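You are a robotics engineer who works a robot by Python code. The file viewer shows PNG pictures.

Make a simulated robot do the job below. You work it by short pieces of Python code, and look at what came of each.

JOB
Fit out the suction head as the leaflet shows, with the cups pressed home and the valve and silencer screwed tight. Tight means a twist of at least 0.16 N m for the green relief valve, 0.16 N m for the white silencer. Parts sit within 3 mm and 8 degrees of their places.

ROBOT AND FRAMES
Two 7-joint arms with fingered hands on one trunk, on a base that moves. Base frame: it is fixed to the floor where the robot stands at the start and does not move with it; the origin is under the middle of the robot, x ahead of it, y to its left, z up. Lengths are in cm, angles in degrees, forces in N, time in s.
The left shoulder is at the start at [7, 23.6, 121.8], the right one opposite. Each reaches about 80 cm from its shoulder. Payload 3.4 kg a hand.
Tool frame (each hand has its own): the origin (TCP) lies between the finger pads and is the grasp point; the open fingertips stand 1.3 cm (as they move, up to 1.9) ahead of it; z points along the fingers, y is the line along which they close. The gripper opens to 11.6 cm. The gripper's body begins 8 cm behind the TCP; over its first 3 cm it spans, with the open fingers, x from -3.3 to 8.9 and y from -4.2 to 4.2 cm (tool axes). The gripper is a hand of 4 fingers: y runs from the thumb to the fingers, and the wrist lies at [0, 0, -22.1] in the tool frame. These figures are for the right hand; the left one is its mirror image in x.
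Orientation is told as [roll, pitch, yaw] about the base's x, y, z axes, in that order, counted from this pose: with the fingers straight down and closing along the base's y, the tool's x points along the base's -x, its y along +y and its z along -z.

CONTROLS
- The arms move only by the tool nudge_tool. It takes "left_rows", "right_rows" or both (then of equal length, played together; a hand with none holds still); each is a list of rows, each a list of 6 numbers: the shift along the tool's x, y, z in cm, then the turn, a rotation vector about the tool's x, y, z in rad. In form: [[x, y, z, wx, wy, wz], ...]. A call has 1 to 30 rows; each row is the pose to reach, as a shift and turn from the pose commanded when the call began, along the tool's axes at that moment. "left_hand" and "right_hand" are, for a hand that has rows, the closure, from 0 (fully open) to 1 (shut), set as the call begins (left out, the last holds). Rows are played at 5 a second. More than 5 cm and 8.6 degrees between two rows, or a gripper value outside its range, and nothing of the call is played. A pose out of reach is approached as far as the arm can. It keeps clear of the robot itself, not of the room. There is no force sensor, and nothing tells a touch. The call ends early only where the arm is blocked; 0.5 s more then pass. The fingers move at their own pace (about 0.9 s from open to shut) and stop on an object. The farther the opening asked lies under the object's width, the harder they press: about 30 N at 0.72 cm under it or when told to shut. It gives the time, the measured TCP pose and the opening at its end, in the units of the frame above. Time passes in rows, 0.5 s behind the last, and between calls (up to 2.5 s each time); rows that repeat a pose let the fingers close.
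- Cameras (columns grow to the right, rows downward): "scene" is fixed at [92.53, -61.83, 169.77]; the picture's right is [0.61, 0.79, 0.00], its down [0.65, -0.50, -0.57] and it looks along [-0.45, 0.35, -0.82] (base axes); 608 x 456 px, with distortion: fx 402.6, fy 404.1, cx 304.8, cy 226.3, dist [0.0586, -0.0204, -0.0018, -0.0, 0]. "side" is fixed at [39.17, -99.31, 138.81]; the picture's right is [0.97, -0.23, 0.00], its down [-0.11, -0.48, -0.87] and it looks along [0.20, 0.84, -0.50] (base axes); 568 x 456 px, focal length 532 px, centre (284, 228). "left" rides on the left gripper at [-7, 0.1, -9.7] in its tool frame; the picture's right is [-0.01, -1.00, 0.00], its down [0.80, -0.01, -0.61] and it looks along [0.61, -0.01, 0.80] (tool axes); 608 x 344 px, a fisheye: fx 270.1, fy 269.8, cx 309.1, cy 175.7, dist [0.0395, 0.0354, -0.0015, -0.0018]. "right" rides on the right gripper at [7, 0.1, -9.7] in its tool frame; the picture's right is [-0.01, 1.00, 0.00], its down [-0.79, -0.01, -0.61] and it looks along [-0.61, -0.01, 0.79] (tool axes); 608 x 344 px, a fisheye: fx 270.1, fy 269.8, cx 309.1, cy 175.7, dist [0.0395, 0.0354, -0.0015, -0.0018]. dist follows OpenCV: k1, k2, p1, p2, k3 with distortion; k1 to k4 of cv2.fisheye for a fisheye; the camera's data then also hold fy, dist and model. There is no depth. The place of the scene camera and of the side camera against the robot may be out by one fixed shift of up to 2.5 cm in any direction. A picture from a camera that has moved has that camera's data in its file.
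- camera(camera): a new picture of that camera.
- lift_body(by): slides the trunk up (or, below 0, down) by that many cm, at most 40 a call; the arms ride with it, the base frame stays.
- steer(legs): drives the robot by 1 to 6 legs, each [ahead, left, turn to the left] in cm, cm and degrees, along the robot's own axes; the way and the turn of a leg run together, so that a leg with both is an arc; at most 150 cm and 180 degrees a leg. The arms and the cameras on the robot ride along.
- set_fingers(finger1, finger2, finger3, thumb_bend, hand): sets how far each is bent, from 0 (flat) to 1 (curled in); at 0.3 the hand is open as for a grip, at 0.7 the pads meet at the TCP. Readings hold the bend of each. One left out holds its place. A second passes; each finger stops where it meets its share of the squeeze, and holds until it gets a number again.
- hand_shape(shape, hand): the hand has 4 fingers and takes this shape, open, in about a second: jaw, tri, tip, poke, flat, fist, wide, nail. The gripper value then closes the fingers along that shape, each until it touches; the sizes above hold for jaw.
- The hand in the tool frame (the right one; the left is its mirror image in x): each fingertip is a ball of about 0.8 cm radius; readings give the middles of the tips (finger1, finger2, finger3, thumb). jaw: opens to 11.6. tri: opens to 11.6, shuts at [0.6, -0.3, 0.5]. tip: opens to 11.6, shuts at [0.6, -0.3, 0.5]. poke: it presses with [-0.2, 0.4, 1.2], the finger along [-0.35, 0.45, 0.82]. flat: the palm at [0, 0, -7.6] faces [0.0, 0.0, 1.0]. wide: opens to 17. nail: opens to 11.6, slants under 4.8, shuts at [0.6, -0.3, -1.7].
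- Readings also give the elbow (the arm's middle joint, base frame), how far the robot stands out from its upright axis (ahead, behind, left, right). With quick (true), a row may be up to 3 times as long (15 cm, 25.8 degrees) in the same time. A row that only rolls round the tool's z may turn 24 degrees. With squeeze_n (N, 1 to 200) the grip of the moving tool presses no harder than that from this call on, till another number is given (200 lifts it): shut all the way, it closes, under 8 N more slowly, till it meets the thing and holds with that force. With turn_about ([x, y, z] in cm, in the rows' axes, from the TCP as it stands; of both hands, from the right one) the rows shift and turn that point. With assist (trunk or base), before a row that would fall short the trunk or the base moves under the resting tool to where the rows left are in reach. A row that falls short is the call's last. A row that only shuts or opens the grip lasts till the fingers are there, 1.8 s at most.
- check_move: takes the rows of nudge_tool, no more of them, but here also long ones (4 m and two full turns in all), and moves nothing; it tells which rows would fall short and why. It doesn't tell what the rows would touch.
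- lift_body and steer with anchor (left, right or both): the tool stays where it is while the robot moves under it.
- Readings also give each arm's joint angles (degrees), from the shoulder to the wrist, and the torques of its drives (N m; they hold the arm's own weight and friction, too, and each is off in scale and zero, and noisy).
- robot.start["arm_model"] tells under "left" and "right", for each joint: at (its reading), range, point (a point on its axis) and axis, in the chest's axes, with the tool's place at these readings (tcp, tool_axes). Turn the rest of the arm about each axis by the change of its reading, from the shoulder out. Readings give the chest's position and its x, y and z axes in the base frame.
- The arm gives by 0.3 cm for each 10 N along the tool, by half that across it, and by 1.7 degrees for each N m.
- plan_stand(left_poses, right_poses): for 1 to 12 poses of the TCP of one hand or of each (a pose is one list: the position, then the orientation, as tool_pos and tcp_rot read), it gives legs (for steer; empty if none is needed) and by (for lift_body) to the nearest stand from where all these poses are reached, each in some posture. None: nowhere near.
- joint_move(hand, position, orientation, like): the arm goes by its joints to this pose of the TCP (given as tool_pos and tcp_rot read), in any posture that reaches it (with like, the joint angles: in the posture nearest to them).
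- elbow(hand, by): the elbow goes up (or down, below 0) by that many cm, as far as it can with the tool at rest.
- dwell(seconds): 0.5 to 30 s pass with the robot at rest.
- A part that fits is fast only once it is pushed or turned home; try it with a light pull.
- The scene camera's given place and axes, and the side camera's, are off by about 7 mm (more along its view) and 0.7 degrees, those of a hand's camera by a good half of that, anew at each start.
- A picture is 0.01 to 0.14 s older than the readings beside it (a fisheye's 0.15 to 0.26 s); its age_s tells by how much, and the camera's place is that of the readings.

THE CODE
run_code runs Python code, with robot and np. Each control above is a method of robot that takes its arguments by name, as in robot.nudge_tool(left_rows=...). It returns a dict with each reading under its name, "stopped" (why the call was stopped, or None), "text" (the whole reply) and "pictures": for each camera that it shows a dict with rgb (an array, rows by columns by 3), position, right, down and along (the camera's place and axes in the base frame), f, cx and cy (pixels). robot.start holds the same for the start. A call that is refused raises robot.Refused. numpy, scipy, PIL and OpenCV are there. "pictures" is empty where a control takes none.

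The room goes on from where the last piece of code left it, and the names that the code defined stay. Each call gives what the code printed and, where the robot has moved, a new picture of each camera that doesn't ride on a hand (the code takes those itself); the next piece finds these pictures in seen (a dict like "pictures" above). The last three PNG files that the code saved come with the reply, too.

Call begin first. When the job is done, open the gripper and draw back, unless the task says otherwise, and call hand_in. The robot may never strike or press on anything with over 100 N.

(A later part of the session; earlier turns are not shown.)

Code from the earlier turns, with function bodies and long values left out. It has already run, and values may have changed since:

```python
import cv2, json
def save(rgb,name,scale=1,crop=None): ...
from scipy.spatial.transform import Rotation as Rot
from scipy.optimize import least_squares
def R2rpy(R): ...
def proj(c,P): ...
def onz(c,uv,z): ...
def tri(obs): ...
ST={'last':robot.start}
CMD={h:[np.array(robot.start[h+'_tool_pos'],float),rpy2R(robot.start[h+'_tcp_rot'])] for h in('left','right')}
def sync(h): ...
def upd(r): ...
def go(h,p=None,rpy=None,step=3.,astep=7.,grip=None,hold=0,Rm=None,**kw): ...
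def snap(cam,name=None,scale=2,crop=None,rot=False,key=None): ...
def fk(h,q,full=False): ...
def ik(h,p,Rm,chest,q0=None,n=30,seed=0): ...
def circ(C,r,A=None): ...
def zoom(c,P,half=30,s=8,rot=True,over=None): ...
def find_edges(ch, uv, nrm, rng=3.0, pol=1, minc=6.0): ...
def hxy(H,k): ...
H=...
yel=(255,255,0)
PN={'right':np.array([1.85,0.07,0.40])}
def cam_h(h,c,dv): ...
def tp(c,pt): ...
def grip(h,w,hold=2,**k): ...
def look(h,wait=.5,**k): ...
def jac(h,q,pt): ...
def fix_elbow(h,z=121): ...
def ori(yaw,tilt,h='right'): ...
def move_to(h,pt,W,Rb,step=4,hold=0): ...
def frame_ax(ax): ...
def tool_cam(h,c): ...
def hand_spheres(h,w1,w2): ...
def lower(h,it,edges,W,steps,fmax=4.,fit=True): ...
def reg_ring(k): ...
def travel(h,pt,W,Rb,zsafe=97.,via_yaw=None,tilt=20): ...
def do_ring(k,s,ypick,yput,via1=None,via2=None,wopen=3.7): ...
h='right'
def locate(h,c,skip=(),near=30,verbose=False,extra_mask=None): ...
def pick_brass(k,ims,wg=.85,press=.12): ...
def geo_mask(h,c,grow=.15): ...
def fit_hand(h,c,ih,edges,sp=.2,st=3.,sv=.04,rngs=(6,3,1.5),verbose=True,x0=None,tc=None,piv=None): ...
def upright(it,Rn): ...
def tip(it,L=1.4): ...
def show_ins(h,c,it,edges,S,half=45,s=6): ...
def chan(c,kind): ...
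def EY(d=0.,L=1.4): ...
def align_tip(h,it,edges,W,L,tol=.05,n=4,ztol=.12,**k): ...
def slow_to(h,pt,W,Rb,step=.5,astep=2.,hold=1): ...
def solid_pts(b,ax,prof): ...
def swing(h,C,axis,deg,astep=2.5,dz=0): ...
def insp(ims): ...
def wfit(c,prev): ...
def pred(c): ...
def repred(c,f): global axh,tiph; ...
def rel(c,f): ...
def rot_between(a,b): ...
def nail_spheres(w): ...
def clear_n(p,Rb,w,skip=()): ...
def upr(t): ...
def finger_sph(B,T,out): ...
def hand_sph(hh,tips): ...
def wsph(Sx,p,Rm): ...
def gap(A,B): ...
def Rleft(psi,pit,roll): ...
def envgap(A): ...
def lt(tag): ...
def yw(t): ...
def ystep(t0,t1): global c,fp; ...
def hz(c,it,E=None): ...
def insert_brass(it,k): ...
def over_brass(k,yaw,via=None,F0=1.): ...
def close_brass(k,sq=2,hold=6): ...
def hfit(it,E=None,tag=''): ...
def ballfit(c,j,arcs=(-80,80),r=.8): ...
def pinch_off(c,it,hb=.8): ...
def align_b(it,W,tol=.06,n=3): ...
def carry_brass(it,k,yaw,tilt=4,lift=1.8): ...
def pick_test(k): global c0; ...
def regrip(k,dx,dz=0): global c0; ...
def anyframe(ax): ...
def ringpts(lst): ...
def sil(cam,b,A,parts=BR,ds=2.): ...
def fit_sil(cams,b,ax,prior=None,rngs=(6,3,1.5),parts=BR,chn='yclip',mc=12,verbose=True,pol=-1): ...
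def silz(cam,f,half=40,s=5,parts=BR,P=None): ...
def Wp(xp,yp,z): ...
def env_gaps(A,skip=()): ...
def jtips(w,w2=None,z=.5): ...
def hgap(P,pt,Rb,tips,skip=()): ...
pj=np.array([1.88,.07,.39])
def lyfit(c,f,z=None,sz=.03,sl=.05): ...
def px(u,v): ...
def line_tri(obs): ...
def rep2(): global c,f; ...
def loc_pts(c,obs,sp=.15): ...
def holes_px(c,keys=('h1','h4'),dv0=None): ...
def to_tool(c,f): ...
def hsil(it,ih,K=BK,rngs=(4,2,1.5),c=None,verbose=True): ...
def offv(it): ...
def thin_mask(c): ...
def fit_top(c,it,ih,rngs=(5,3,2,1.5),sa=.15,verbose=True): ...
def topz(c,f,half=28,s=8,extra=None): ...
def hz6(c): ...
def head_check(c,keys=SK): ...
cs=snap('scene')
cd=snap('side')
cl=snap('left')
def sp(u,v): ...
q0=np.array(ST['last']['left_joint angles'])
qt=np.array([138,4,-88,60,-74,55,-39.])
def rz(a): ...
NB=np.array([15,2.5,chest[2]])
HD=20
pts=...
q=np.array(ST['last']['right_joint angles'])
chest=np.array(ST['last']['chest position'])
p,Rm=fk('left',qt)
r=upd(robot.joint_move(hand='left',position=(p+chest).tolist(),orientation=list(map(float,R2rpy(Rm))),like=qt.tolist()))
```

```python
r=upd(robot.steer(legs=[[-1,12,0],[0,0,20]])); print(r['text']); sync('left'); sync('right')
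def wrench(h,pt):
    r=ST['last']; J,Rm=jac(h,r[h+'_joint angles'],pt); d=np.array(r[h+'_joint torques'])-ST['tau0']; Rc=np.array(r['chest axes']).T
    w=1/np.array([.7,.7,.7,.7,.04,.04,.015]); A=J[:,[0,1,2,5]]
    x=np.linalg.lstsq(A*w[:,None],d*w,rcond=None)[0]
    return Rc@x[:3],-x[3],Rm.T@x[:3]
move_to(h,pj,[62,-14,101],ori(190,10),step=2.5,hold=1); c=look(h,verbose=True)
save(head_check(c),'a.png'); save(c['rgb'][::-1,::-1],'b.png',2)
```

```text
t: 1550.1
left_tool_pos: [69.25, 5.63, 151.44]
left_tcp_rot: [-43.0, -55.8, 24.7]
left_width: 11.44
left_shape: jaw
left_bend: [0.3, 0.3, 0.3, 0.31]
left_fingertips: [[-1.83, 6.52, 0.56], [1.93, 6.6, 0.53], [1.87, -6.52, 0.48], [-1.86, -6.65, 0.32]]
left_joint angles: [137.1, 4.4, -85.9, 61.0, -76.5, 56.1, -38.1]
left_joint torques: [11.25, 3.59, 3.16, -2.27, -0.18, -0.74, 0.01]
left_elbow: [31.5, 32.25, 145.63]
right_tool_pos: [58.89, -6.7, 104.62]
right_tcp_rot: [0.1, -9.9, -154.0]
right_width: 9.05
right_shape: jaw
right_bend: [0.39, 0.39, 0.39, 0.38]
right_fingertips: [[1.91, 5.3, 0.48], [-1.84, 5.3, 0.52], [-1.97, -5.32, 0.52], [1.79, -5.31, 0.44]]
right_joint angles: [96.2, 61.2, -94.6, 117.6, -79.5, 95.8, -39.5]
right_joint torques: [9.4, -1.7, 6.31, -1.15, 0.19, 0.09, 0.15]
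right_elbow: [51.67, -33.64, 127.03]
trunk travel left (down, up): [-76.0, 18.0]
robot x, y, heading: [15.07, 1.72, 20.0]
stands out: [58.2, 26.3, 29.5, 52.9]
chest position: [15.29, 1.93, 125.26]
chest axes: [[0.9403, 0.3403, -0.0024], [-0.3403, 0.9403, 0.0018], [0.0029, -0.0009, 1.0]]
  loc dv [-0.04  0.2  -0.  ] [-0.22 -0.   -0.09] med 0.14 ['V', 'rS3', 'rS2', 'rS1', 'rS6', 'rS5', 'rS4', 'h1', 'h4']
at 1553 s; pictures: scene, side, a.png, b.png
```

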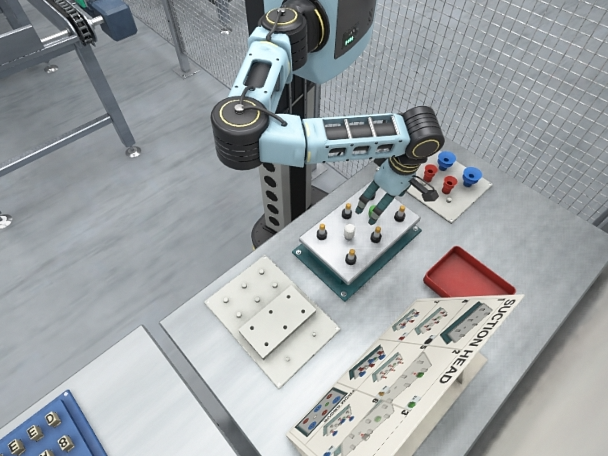

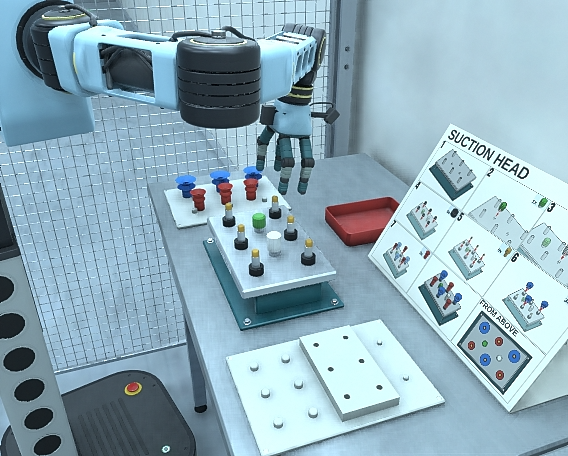

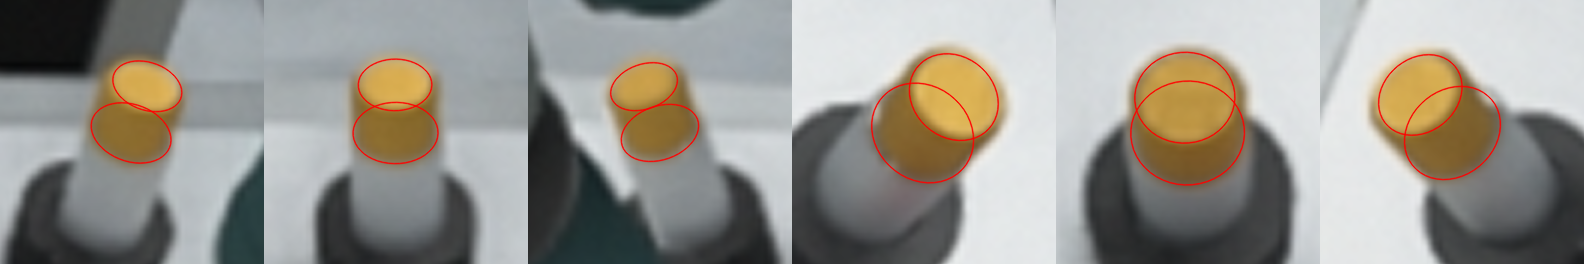

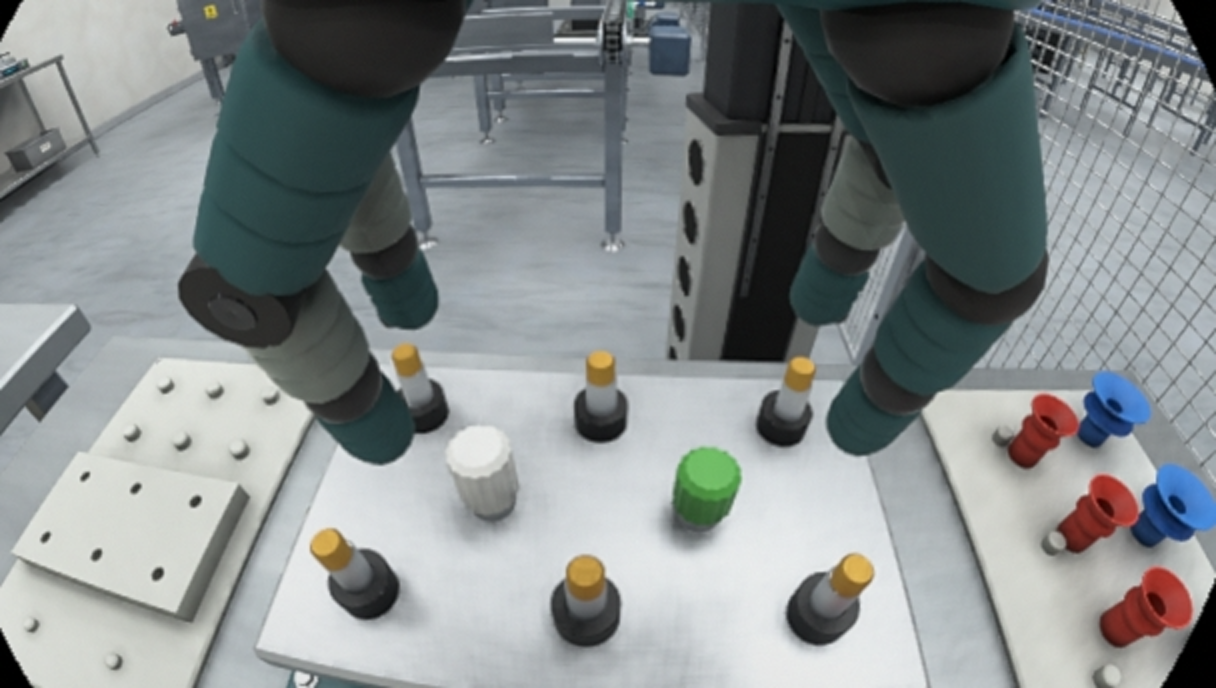

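```python
grip(h,10.5,hold=1); CV=[]
for P,yaw,tl in(([58,6,99],186,10),([62,18,96],186,20),([54,18,95],186,20),([52,17,95],140,20),([52,14,93],96,35),([45,14,93],96,35),([59,15,93],96,35)):
    move_to(h,pj,P,ori(yaw,tl),step=3,hold=1); fix_elbow(h,116); c=look(h,verbose=True); CV.append(c)
print(ST['last']['right_elbow'],ST['last']['right_joint angles'],ST['last']['left_elbow'])
save(np.vstack([CV[0]['rgb'][::-1,::-1],CV[1]['rgb'][::-1,::-1]]),'a.png',2); save(np.vstack([CV[2]['rgb'][::-1,::-1],CV[4]['rgb'][::-1,::-1]]),'b.png',2); save(np.vstack([CV[5]['rgb'][::-1,::-1],CV[6]['rgb'][::-1,::-1]]),'c.png',2)
```

```text
loc dv [ 0.22  0.14 -0.  ] [-0.03  0.   -0.77] med 0.14 ['V', 'rS2', 'rS5', 'rS4']
  loc dv [ 0.01 -0.    0.13] [-0.01 -0.    0.01] med 0.12 ['rS4']
  loc dv [-0.03  0.    0.07] [-0.01  0.   -0.01] med 0.01 ['rS1']
  loc dv [0. 0. 0.] [0. 0. 0.] med 9.00 []
  loc dv [0. 0. 0.] [0. 0. 0.] med 9.00 []
  loc dv [0. 0. 0.] [0. 0. 0.] med 9.00 []
  loc dv [0. 0. 0.] [0. 0. 0.] med 9.00 []
[55.59, -25.11, 119.8] [77.6, 41.2, -98.1, 105.9, -95.9, 42.8, 76.5] [31.3, 32.15, 145.26]
at 1571 s; pictures: scene, side, a.png, b.png, c.png
```

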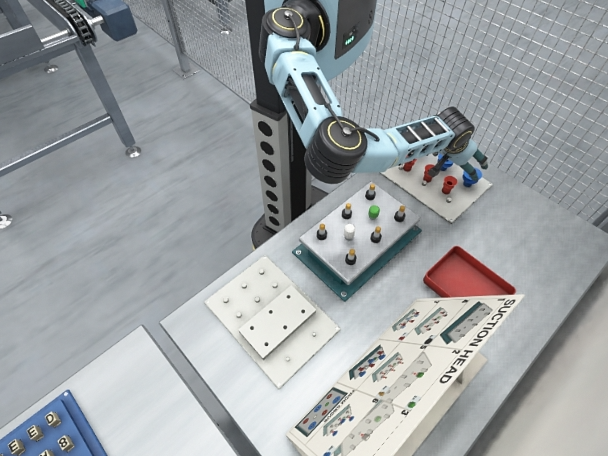

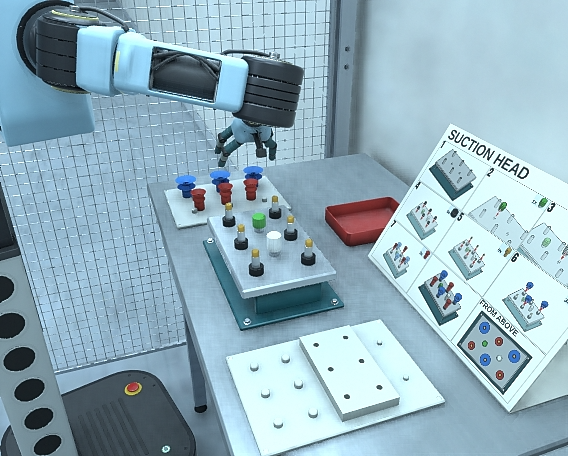

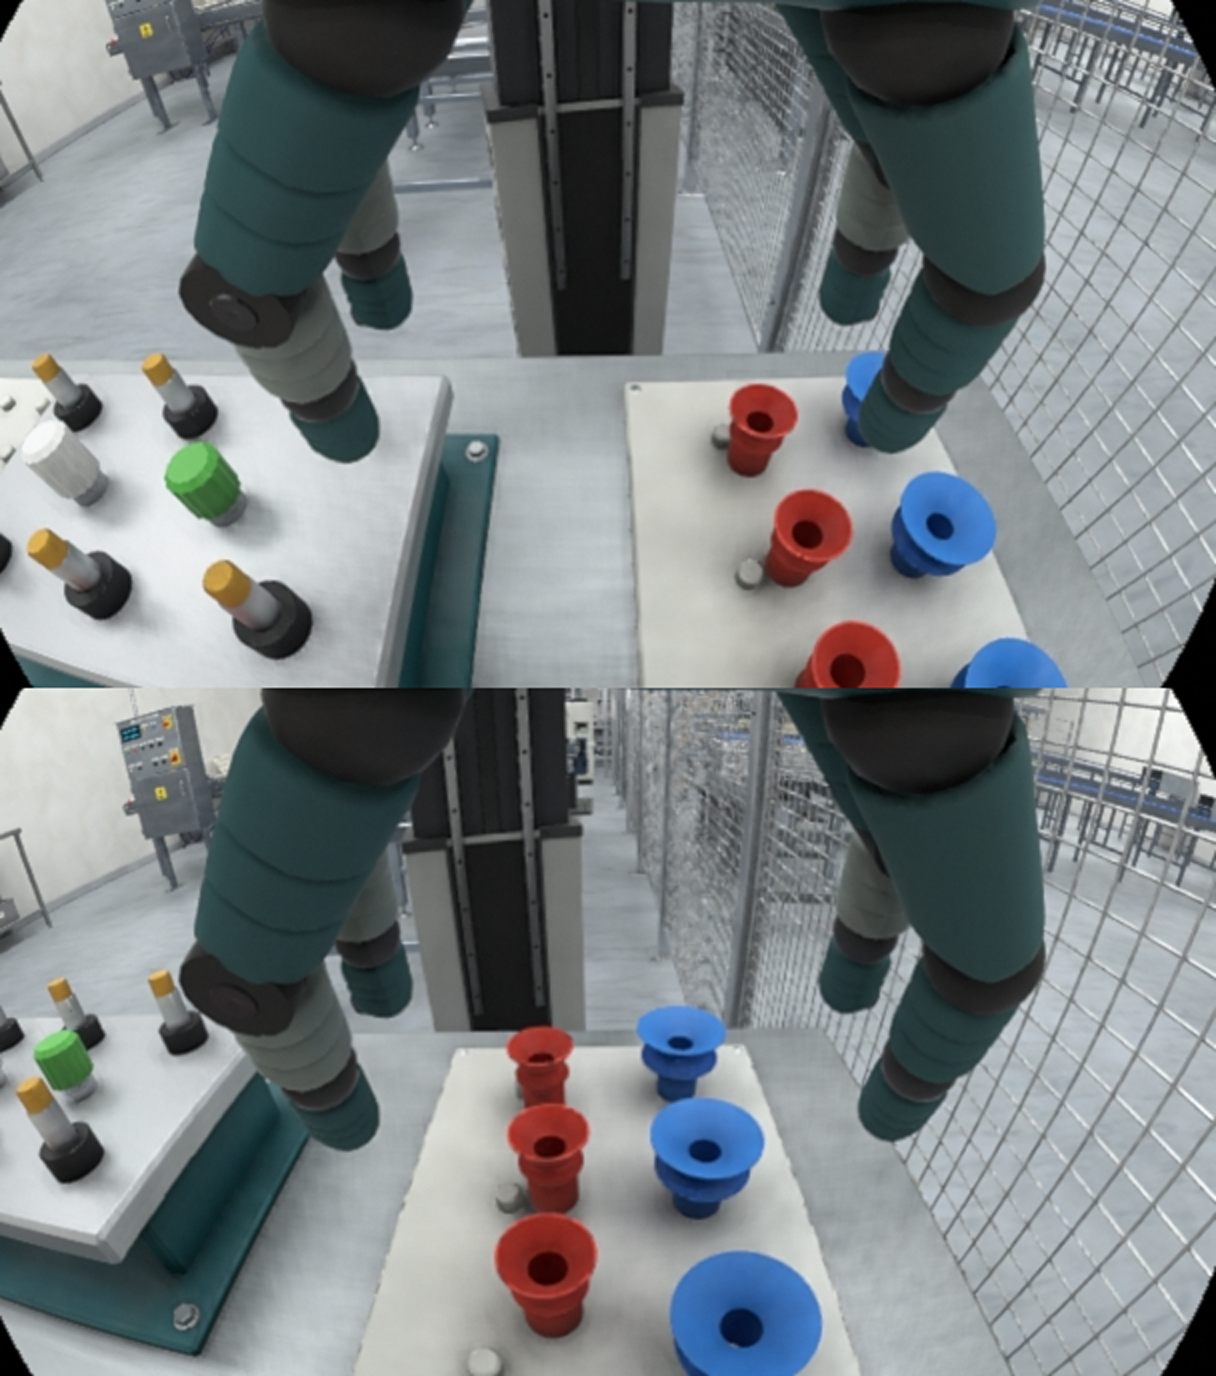

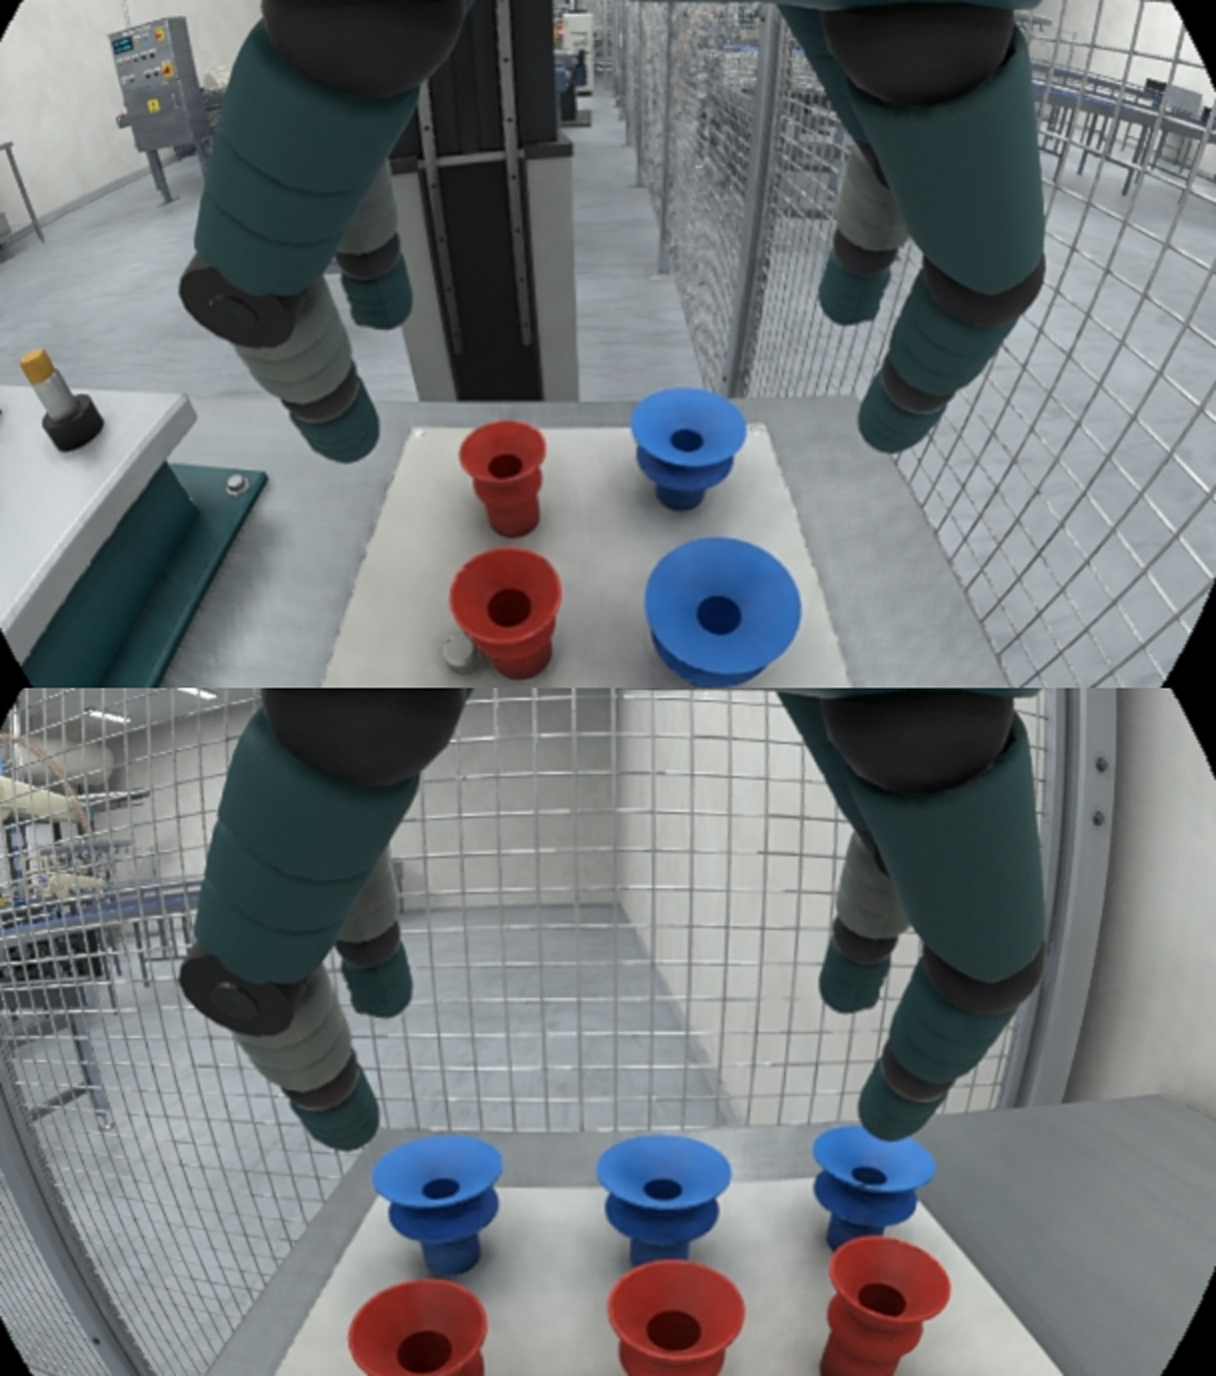

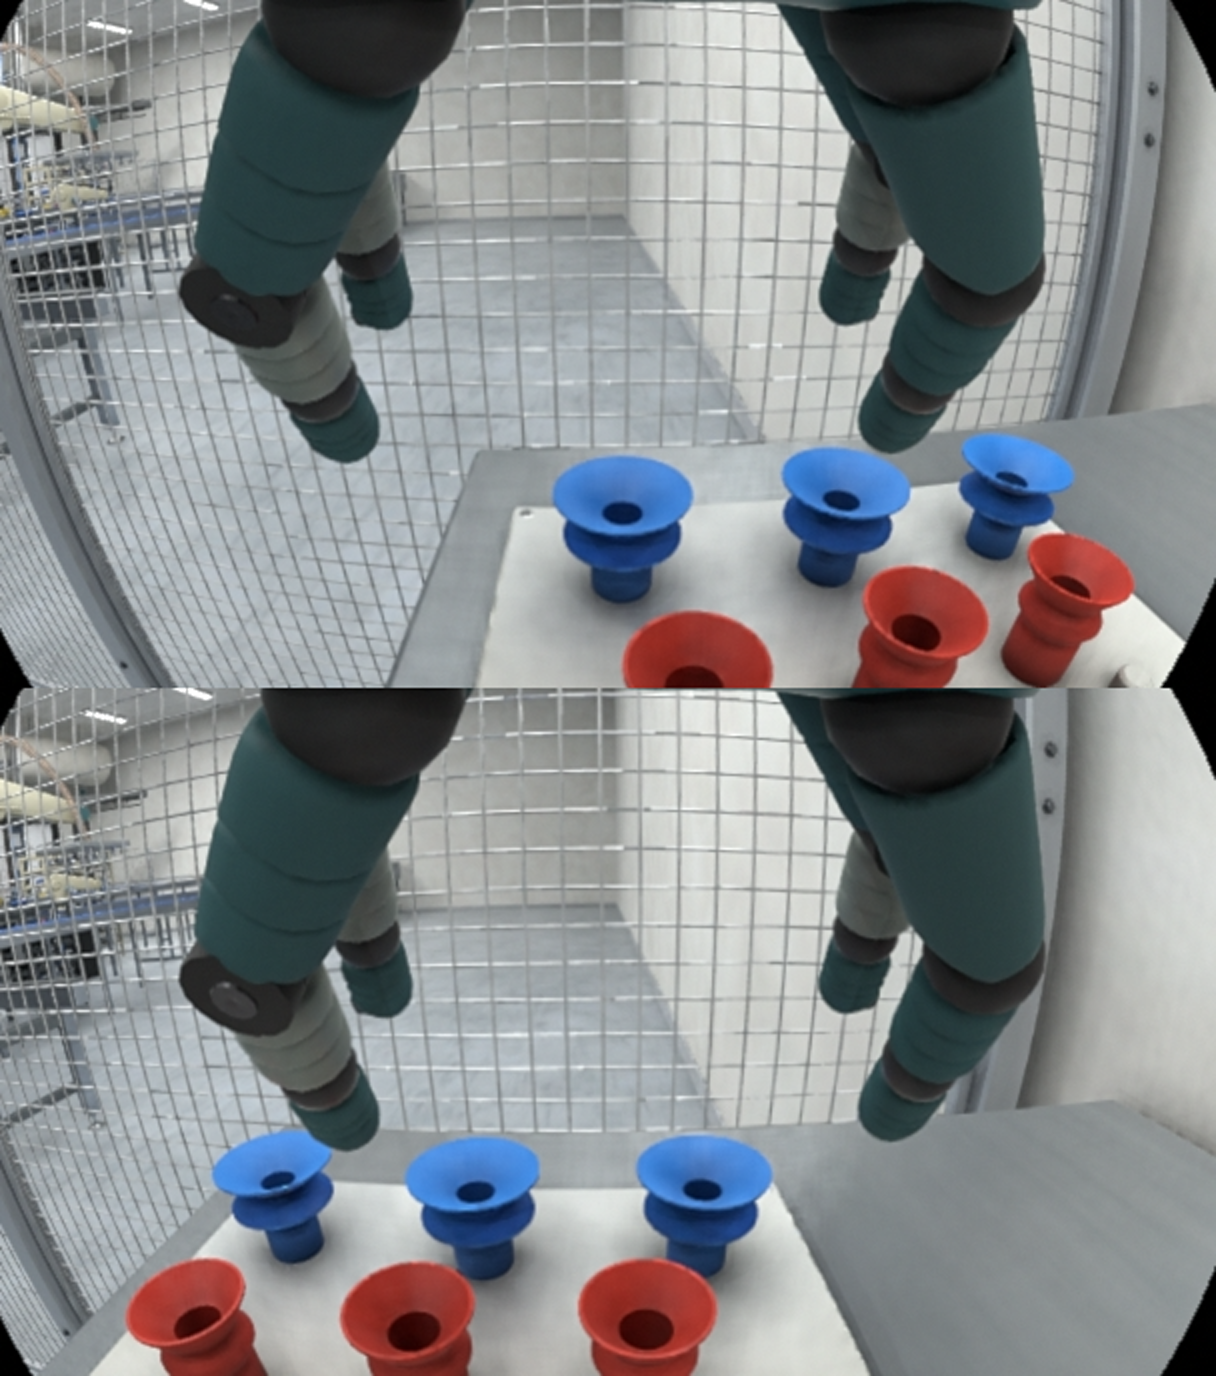

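```python
obs={'C1':[(5,(623,494)),(4,(438,1172-688)),(2,(689,427)),(6,(272,1163-688))],'C2':[(5,(846,484)),(4,(664,1172-688)),(2,(723,605)),(6,(473,1174-688))],'C3':[(5,(1017,464)),(4,(874,1159-688)),(6,(704,1170-688)),(1,(746,1322-688))],
     'D1':[(2,(503,453)),(1,(541,1047-688)),(0,(763,411))],'D2':[(2,(506,595)),(4,(676,1306-688)),(5,(926,611)),(0,(812,523))],'D3':[(4,(890,1277-688)),(5,(1080,570)),(1,(546,1255-688)),(6,(648,1305-688))]}
CP={k:tri([(CV[i],px(*uv)) for i,uv in v])[0] for k,v in obs.items()}; print({k:v.round(2).tolist() for k,v in CP.items()})
save(np.vstack([np.hstack([zoom(CV[5],CP['C1']-[0,0,2],45,6),zoom(CV[5],CP['C3']-[0,0,2],45,6),zoom(CV[2],CP['C1']-[0,0,2],45,6)]),np.hstack([zoom(CV[5],CP['D3']-[0,0,2],45,6),zoom(CV[2],CP['D1']-[0,0,2],45,6),zoom(CV[1],CP['D3']-[0,0,2],45,6)])]),'a.png')
```

```text
{'C1': [44.62, 20.65, 87.13], 'C2': [53.18, 21.55, 87.13], 'C3': [61.75, 22.5, 87.15], 'D1': [47.42, 13.26, 87.59], 'D2': [53.55, 14.73, 87.21], 'D3': [59.75, 15.59, 87.28]}
at 1571 s; pictures: a.png
```

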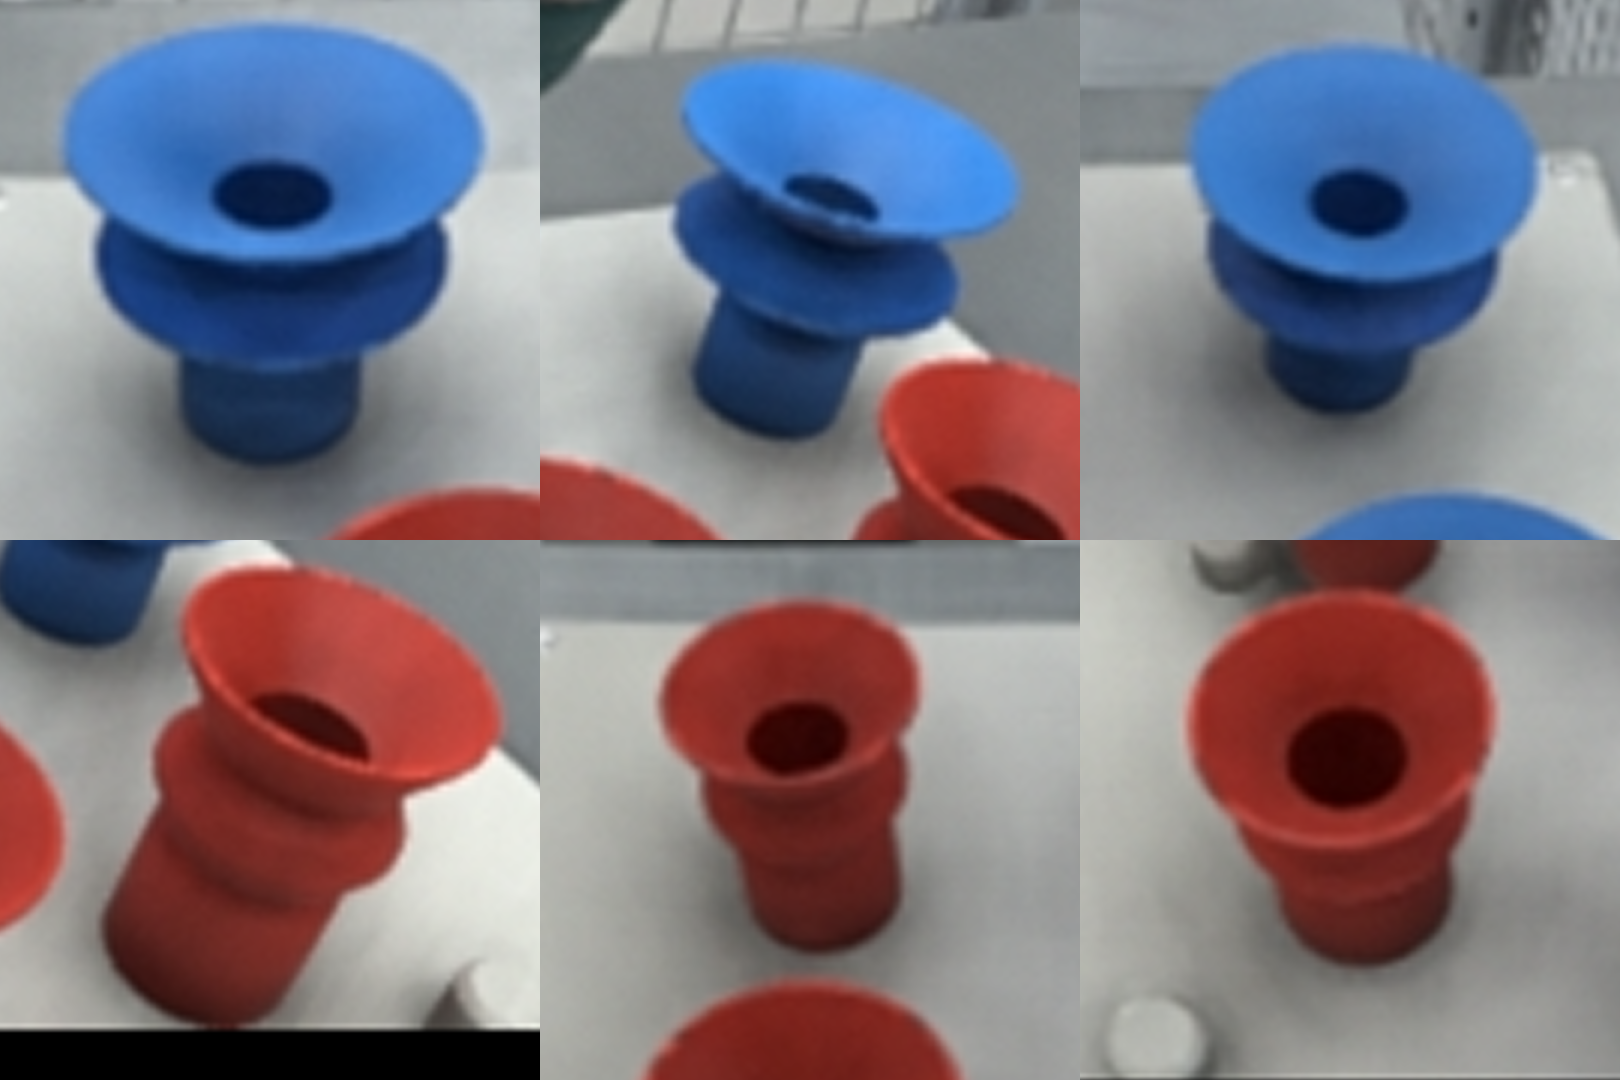

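```python
GC={'C':np.array([1.05,2.0,1.9,2.6,2.2,4.1,.62,3.1]),'D':np.array([1.05,2.0,1.3,2.6,1.6,4.1,.62,3.1])}  # rn,hn,rb,zb,rl,zl,rh,zh
def cparts(g):
    rn,hn,rb,zb,rl,zl,rh,zh=g
    return [ringpts([(rn-.05,0),(rn,.06),(rn,hn)]),ringpts([(rn,hn),(rb,zb-.06),(rb,zb+.06),(rn-.05,zh)]),ringpts([(rn-.05,zh),(rl,zl-.12),(rl,zl-.03)]),ringpts([(rh,zh)])]
def chulls(cam,b,A,parts): 
    U=[proj(cam,b+P@A.T).astype(np.float32) for P in parts]; return U,[cv2.convexHull(u,returnPoints=False)[:,0] for u in U]
def csil(cam,b,A,g,others=(),ds=2.5):
    parts=cparts(g); U,Hs=chulls(cam,b,A,parts); top=cv2.convexHull(U[2][-40:]); out=[]; off=np.cumsum([0]+[len(p) for p in parts])
    for i,(P,u,hx) in enumerate(zip(parts,U,Hs)):
        cen=u[hx].mean(0); nx=np.roll(hx,-1); ln=np.linalg.norm(u[nx]-u[hx],axis=1); cs_=np.r_[0,np.cumsum(ln)]
        for s in np.arange(0,cs_[-1],ds):
            j=np.searchsorted(cs_,s,'right')-1; f=(s-cs_[j])/max(ln[j],1e-6); p=u[hx[j]]*(1-f)+u[nx[j]]*f; pt=(float(p[0]),float(p[1]))
            t=(u[nx[j]]-u[hx[j]])/max(ln[j],1e-6); n=np.array([-t[1],t[0]]); n*=np.sign(n@(p-cen))
            ok=cv2.pointPolygonTest(top,pt,True)>3 if i==3 else all(cv2.pointPolygonTest(U[m][Hs[m]],pt,True)<-2 for m in range(3) if m!=i)
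            if ok and all(cv2.pointPolygonTest(o,pt,True)<-3 for o in others): out.append([i,off[i]+hx[j],off[i]+nx[j],f,n[0],n[1]])
    return np.array(out).reshape(-1,6)
def cpts(g,S_): P=np.concatenate(cparts(g)); return P[S_[:,1].astype(int)]*(1-S_[:,3:4])+P[S_[:,2].astype(int)]*S_[:,3:4]
def cchan(c,ty,chroma=False):
    im=c['rgb'].astype(np.float32)
    if chroma: out=-np.clip((im[...,2]-im[...,0]) if ty=='C' else (im[...,0]-im[...,1]),8,60)*2
    else: out=im[...,0 if ty=='C' else 1]
    return out,im[...,2 if ty=='C' else 0]
def cobs(cam,b,A,g,ty,rg,others=(),fm=None,chroma=False):
    S_=csil(cam,b,A,g,others)
    if len(S_)==0: return S_,np.zeros((0,2))
    u=proj(cam,b+cpts(g,S_)@A.T); c1,c2=cchan(cam,ty,chroma); q,ok,_=find_edges(c1,u,S_[:,4:],rg,1,14); q2,ok2,_=find_edges(c2,u,S_[:,4:],min(rg,4),1,14); hl=S_[:,0]==3
    q[hl]=q2[hl]; ok[hl]=ok2[hl]
    if fm is not None: ui=np.clip(np.int32(q),0,[607,343]); ok&=fm[ui[:,1],ui[:,0]]==0
    return S_[ok],q[ok]
CK=list(CP); X0=np.array([CP[k][:2] for k in CK]); zt=83.03; DV=np.array([c['dv'] for c in CV]); I3=np.eye(3)
def tealmask(c):
    im=c['rgb'].astype(np.int16); Rr,G,B=im[...,0],im[...,1],im[...,2]; m=((G-Rr>14)&(B-Rr>12)&(B-G<14)).astype(np.uint8)
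    return cv2.dilate(cv2.morphologyEx(m,cv2.MORPH_OPEN,np.ones((5,5),np.uint8)),np.ones((7,7),np.uint8))
FM=[tealmask(c)|geo_mask(h,c) for c in CV]
for rg in(7,5,3,2,1.5):
    ob=[]
    for i,c in enumerate(CV):
        k_=cam_h(h,c,DV[i]); hl={k:[u[hx] for u,hx in zip(*chulls(k_,np.r_[X0[j],zt],I3,cparts(GC[k[0]])[:3]))] for j,k in enumerate(CK)}
        for j,k in enumerate(CK):
            S_,q=cobs(k_,np.r_[X0[j],zt],I3,GC[k[0]],k[0],rg,[o for m in CK if m!=k for o in hl[m]],FM[i])
            if len(S_)>8: ob.append((i,j,k[0],S_,q))
    D0=np.array([c['dv'] for c in CV])
    def unp(x): return x[:12].reshape(6,2),{'C':x[12:20],'D':x[20:28]},x[28],x[29:].reshape(-1,6)
    def res(x):
        X,G,z,dv=unp(x); ks=[cam_h(h,c,d) for c,d in zip(CV,dv)]
        return np.concatenate([((proj(ks[i],np.r_[X[j],z]+cpts(G[t],S_))-q)*S_[:,4:]).sum(1)/.3 for i,j,t,S_,q in ob]+[(3*(dv-D0*[1,1,1,0,0,0])/np.array([.1]*3+[.002]*3)).ravel(),[(G['C'][1]-2)/.1,(G['D'][1]-2)/.1]])
    o=least_squares(res,np.r_[X0.ravel(),GC['C'],GC['D'],zt,DV.ravel()],loss='soft_l1',x_scale=np.r_[[.1]*29,np.tile([.1]*3+[.002]*3,len(CV))],max_nfev=12); X0,GC,zt,DV=unp(o.x); print(rg,'med %.2f'%(np.median(np.abs(o.fun))*.3),len(o.fun))
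print(X0.round(2).tolist(),GC,zt); print(DV[:,:3].round(2))
def cupz(cam,b,A,g,half=45,s=6,P=None,extra=()):
    return zoom(cam,b+A[:,2]*2 if P is None else P,half,s,over=[(circ(b+A[:,2]*z,r,A),yel) for r,z in((g[0],0),(g[2],g[3]),(g[4],g[5]-.05),(g[6],g[7]))]+list(extra))
KV=[cam_h(h,c,d) for c,d in zip(CV,DV)]
save(np.vstack([np.hstack([cupz(KV[i],np.r_[X0[j],zt],I3,GC[CK[j][0]]) for i,j in row]) for row in(((5,0),(5,2),(2,0)),((5,5),(2,3),(1,5)))]),'a.png')
```

```text
7 med 0.28 1749
5 med 0.10 2740
3 med 0.11 2871
2 med 0.12 2859
1.5 med 0.12 2855
[[44.44, 20.4], [52.91, 21.37], [61.37, 22.35], [46.78, 12.83], [53.26, 14.48], [59.49, 15.49]] {'C': array([1.18, 2.  , 2.18, 2.66, 2.5 , 4.51, 0.72, 3.49]), 'D': array([1.18, 2.  , 1.49, 2.65, 1.79, 4.48, 0.73, 3.48])} 82.934039503008
[[-0.29  0.12  0.1 ]
 [-0.26  0.26  0.1 ]
 [-0.2   0.11  0.03]
 [ 0.04  0.09 -0.04]
 [ 0.05 -0.07  0.05]
 [ 0.05 -0.14 -0.01]
 [ 0.02 -0.03  0.02]]
at 1571 s; pictures: a.png
```

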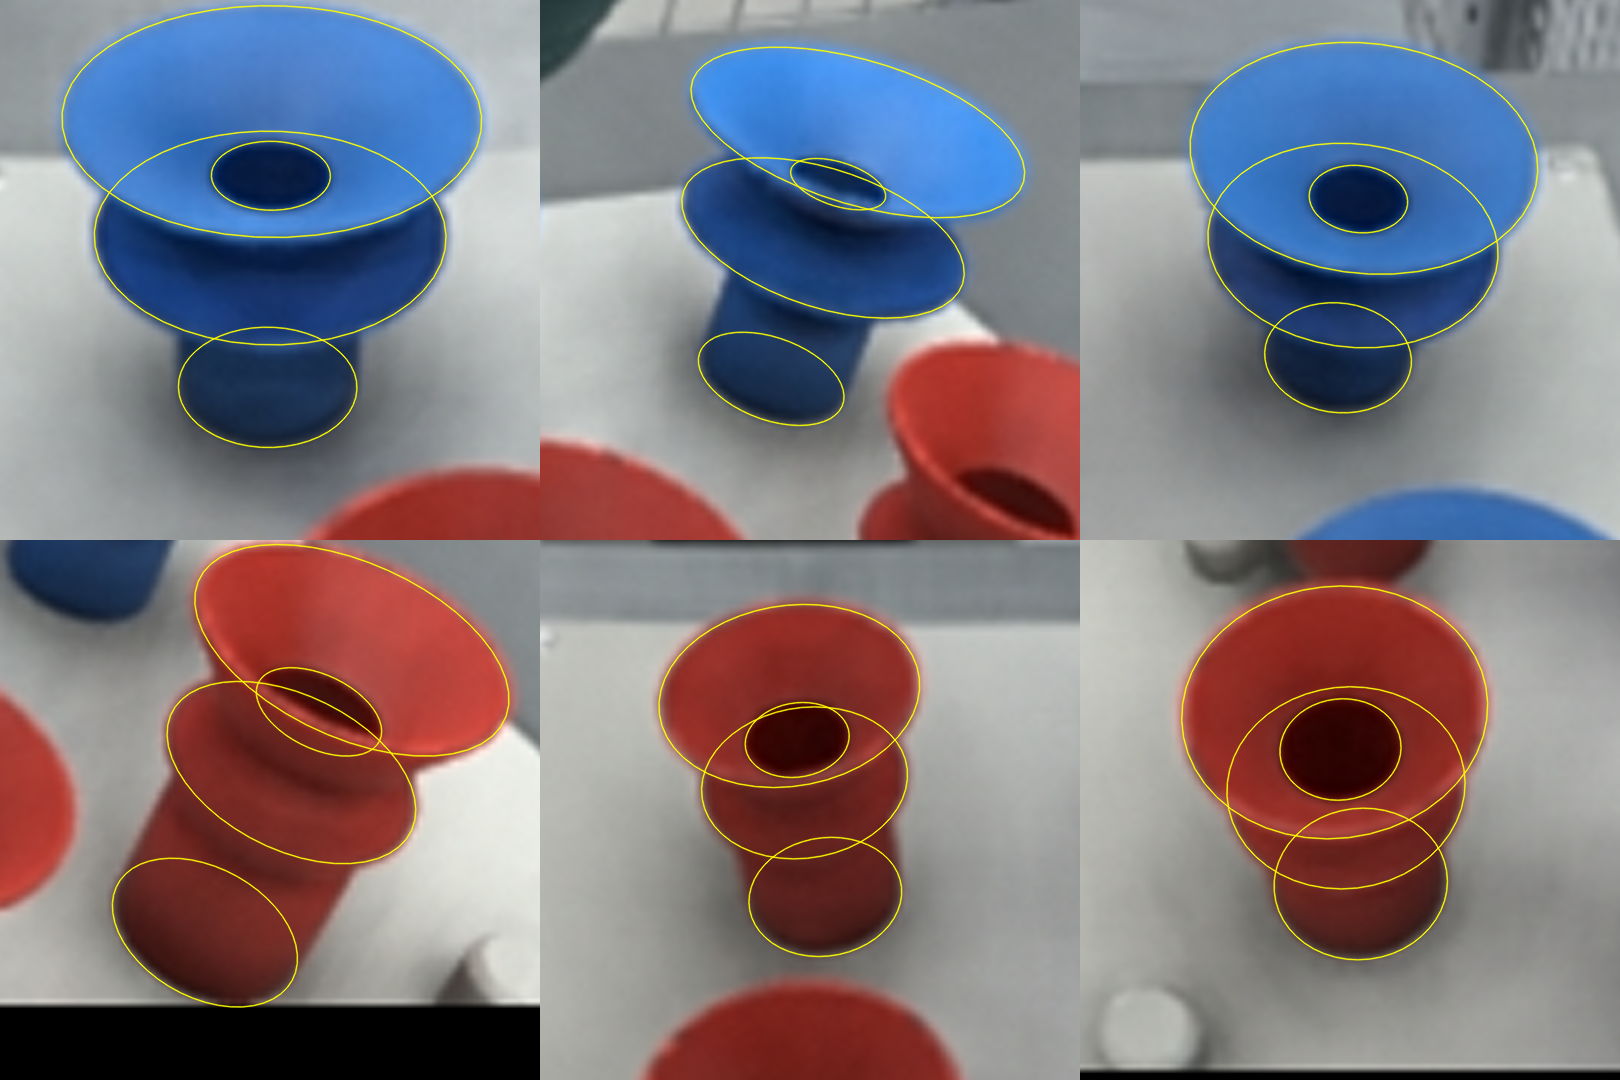

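```python
tc=tool_cam(h,c)
def onx(uv,x=1.9):
    o=tc['position']; d=onz(tc,uv,0.)-o; return (o+d*(x-o[0])/d[0]).round(2)
print('nail w2.1: ball',onx(px(522,372)),'dip',onx(px(422,330)),'knuckle',onx(px(212,292),2.6),onx(px(212,292),2.9))
print('jaw w2.0: ball',onx(px(540,430)),'dip',onx(px(490,392)),'knuckle',onx(px(325,342),2.6),onx(px(325,342),2.9))
print('jaw w3.4: ball',onx(px(503,430)),'dip',onx(px(455,390)),'knuckle',onx(px(297,335),2.6),onx(px(297,335),2.9))
CUP={k:dict(b=np.r_[X0[j],zt],ty=k[0]) for j,k in enumerate(CK)}
def prof(g): rn,hn,rb,zb,rl,zl,rh,zh=g; P=np.array([[0,0],[rn,0],[rn,hn],[rb,zb-.06],[rb,zb+.06],[rn,zh],[rl,zl-.12],[rl,zl],[0,zl]]); return np.concatenate([np.linspace(a,b,12) for a,b in zip(P[:-1],P[1:])])
def cup_gap(A,b,ty):
    Q=np.stack([np.linalg.norm(A[:,:2]-b[:2],axis=1),A[:,2]-b[2]],1); return float((np.linalg.norm(Q[:,None]-prof(GC[ty])[None],axis=2).min(1)-A[:,3]).min())
def tips_(shape,w,w2=None): return jtips(w,w2,z=-1.78 if shape=='nail' else .45)
pn=np.array([1.87,.07,-1.85]); PT={'nail':pn,'jaw':pj}
def all_gaps(P,shape,Rb,w,w2=None,cups=None,skip=()):
    A=wsph(hand_sph('right',tips_(shape,w,w2)),np.array(P)-Rb@PT[shape],Rb); g=dict(env_gaps(A,skip))
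    for k,u in (cups or CUP).items():
        if k not in skip: g[k]=round(cup_gap(A,u['b'],u['ty']),2)
    return sorted((v,k) for k,v in g.items())
print(hand_sph('right',tips_('nail',2.1))[7],hand_sph('right',tips_('jaw',2.0))[7])
def fwd(yaw): return np.array([np.cos(np.radians(yaw)),np.sin(np.radians(yaw)),0])
gone=[]
for k in('C3','C2','C1'):
    out=[]
    for yaw in range(21,200,15):
        Rb=ori(yaw,10); P=CUP[k]['b']+[0,0,1.15]
        g=min(all_gaps(P+fwd(yaw)*d+[0,0,z],'nail',Rb,3.3,skip=gone+([k] if d<3.7 else []))[0] for d,z in((0,0),(1.3,0),(2.6,0),(3.8,0),(3.8,1.5),(3.8,3),(0,1.5),(0,3))); out.append((yaw,g))
    print(k,out); gone.append(k)
print('own cup',[(d,dict((b,a) for a,b in all_gaps(CUP['C3']['b']+[0,0,1.15]+fwd(96)*d,'nail',ori(96,10),3.3))['C3']) for d in(0,1,2,3,3.8)])
```

```text
nail w2.1: ball [ 1.9   1.89 -1.99] dip [ 1.9   3.35 -3.17] knuckle [ 2.6   5.93 -4.96] [ 2.9   5.57 -5.27]
jaw w2.0: ball [1.9  1.77 0.14] dip [ 1.9   2.55 -1.34] knuckle [ 2.6   4.58 -3.8 ] [ 2.9   4.31 -4.19]
jaw w3.4: ball [1.9  2.54 0.15] dip [ 1.9  3.2 -1.4] knuckle [ 2.6   4.98 -3.97] [ 2.9   4.68 -4.35]
[ 1.9   5.85 -4.34  1.3 ] [ 1.9   4.42 -3.51  1.3 ]
C3 [(21, (0.48, 'D3')), (36, (1.15, 'C3')), (51, (1.15, 'C3')), (66, (0.27, 'C2')), (81, (-0.79, 'C2')), (96, (-0.96, 'C2')), (111, (-1.2, 'C2')), (126, (-1.22, 'C2')), (141, (-1.19, 'C2')), (156, (-1.24, 'D3')), (171, (-1.24, 'D3')), (186, (-1.24, 'D3'))]
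C2 [(21, (-1.25, 'D2')), (36, (-0.59, 'D3')), (51, (-0.44, 'D3')), (66, (0.02, 'D3')), (81, (-0.79, 'C1')), (96, (-0.96, 'C1')), (111, (-1.19, 'C1')), (126, (-1.22, 'C1')), (141, (-1.19, 'C1')), (156, (-1.22, 'C1')), (171, (-1.21, 'D2')), (186, (-1.24, 'D2'))]
C1 [(21, (-1.18, 'D1')), (36, (-0.57, 'D1')), (51, (0.79, 'D1')), (66, (1.15, 'C1')), (81, (1.15, 'C1')), (96, (1.15, 'C1')), (111, (1.15, 'C1')), (126, (1.15, 'C1')), (141, (1.15, 'C1')), (156, (1.15, 'C1')), (171, (0.11, 'D1')), (186, (-0.95, 'D1'))]
own cup [(0, 0.35), (1, 0.5), (2, 0.8), (3, 1.11), (3.8, 1.43)]
at 1571 s; pictures: none, as the robot has not moved
```

```python
for k,sk in(('C1',['C3']),):
    print(k,[(yaw,min(all_gaps(CUP[k]['b']+[0,0,1.15]+fwd(yaw)*d+[0,0,z],'nail',ori(yaw,10),3.3,skip=sk+[k])[0] for d,z in((0,0),(2,0),(3.8,0),(3.8,2),(0,2),(0,3.5)))) for yaw in(45,51,57,140,150,160)])
def cup_hulls(cam,skip=()): return {k:[u[hx] for u,hx in zip(*chulls(cam,v['b'],I3,cparts(GC[v['ty']])[:3]))] for k,v in CUP.items() if (v['b']-cam['position'])@cam['along']>1 and k not in skip}
def loc_cups(c,keys=None,rngs=(8,5,3,1.5),dv=None):
    fm=tealmask(c)|geo_mask(h,c); dv=np.zeros(6) if dv is None else dv.copy()
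    for rg in rngs:
        k_=cam_h(h,c,dv); hl=cup_hulls(k_); ob=[]
        for k in hl:
            if keys and k not in keys: continue
            v=CUP[k]; S_,q=cobs(k_,v['b'],I3,GC[v['ty']],v['ty'],rg,[o for m in hl if m!=k for o in hl[m]],fm)
            if len(S_)>10: ob.append((k,v['b']+cpts(GC[v['ty']],S_),S_[:,4:],q))
        def res(x):
            k_=cam_h(h,c,x); return np.concatenate([((proj(k_,P)-q)*N).sum(1)/.3 for _,P,N,q in ob]+[2*x/np.array([.2]*3+[.002]*3)])
        o=least_squares(res,dv,loss='soft_l1',x_scale=[.1]*3+[.002]*3); dv=o.x
    k_=cam_h(h,c,dv); k_['dv']=dv; k_['used']=[(a[0],len(a[1])) for a in ob]; k_['med']=np.median(np.abs(o.fun[:-6]))*.3; ST['cam']=k_; return k_
def lookc(keys=None,wait=.5,**k):
    if wait: upd(robot.dwell(seconds=wait))
    return loc_cups(snap(h),keys,**k)
def goto_c(pt,W,keys=None,tol=.06,n=2,step=.6):
    for i in range(n+1):
        c=lookc(keys); e=W-tp(c,pt); print('  err',e.round(2).tolist(),'med %.2f'%c['med'],c['used'])
        assert np.linalg.norm(e)<.9 and c['med']<.4
        if (np.linalg.norm(e[:2])<tol and abs(e[2])<.1) or i==n: return c
        go(h,CMD[h][0]+e*(1 if i==0 else .7),step=step,hold=0)
def beside_blue(k,yaw,tilt=10,via=None):
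    Rb=ori(yaw,tilt); P=CUP[k]['b']+[0,0,1.15]; PN['right']=pn
    if ST['last']['right_shape']!='nail': upd(robot.hand_shape(shape='nail',hand='right'))
    grip(h,3.3,hold=3,squeeze_n=20)
    travel(h,pn,P+fwd(yaw)*3.9+[0,0,5],Rb,zsafe=98 if CMD[h][0][1]<8 else 93,via_yaw=via,tilt=tilt); c=goto_c(pn,P+fwd(yaw)*3.9+[0,0,5],n=1,tol=.15)
    go(h,CMD[h][0]-[0,0,4.8],step=1.2,hold=0); c=goto_c(pn,P+fwd(yaw)*3.9+[0,0,.1],n=1,tol=.1); return c,P
c,P=beside_blue('C3',43); print(ST['last']['right_joint angles'],ST['last']['right_elbow'])
save(c['rgb'][::-1,::-1],'b.png',2)
```

```text
C1 [(45, (-1.2, 'C2')), (51, (-1.22, 'C2')), (57, (-1.21, 'C2')), (140, (1.45, 'C2')), (150, (2.03, 'D1')), (160, (1.13, 'D1'))]
  err [0.21, -0.16, 0.07] med 0.13 [('C3', 156)]
  err [-0.01, -0.04, -0.06] med 0.13 [('C3', 147)]
  err [0.02, 0.02, -0.18] med 0.25 [('C3', 268)]
  err [-0.07, 0.01, 0.02] med 0.25 [('C3', 276)]
[69.3, -13.4, -101.4, 30.4, -100.0, 60.4, 115.5] [48.91, -1.25, 115.53]
at 1583 s; pictures: scene, side, b.png
```

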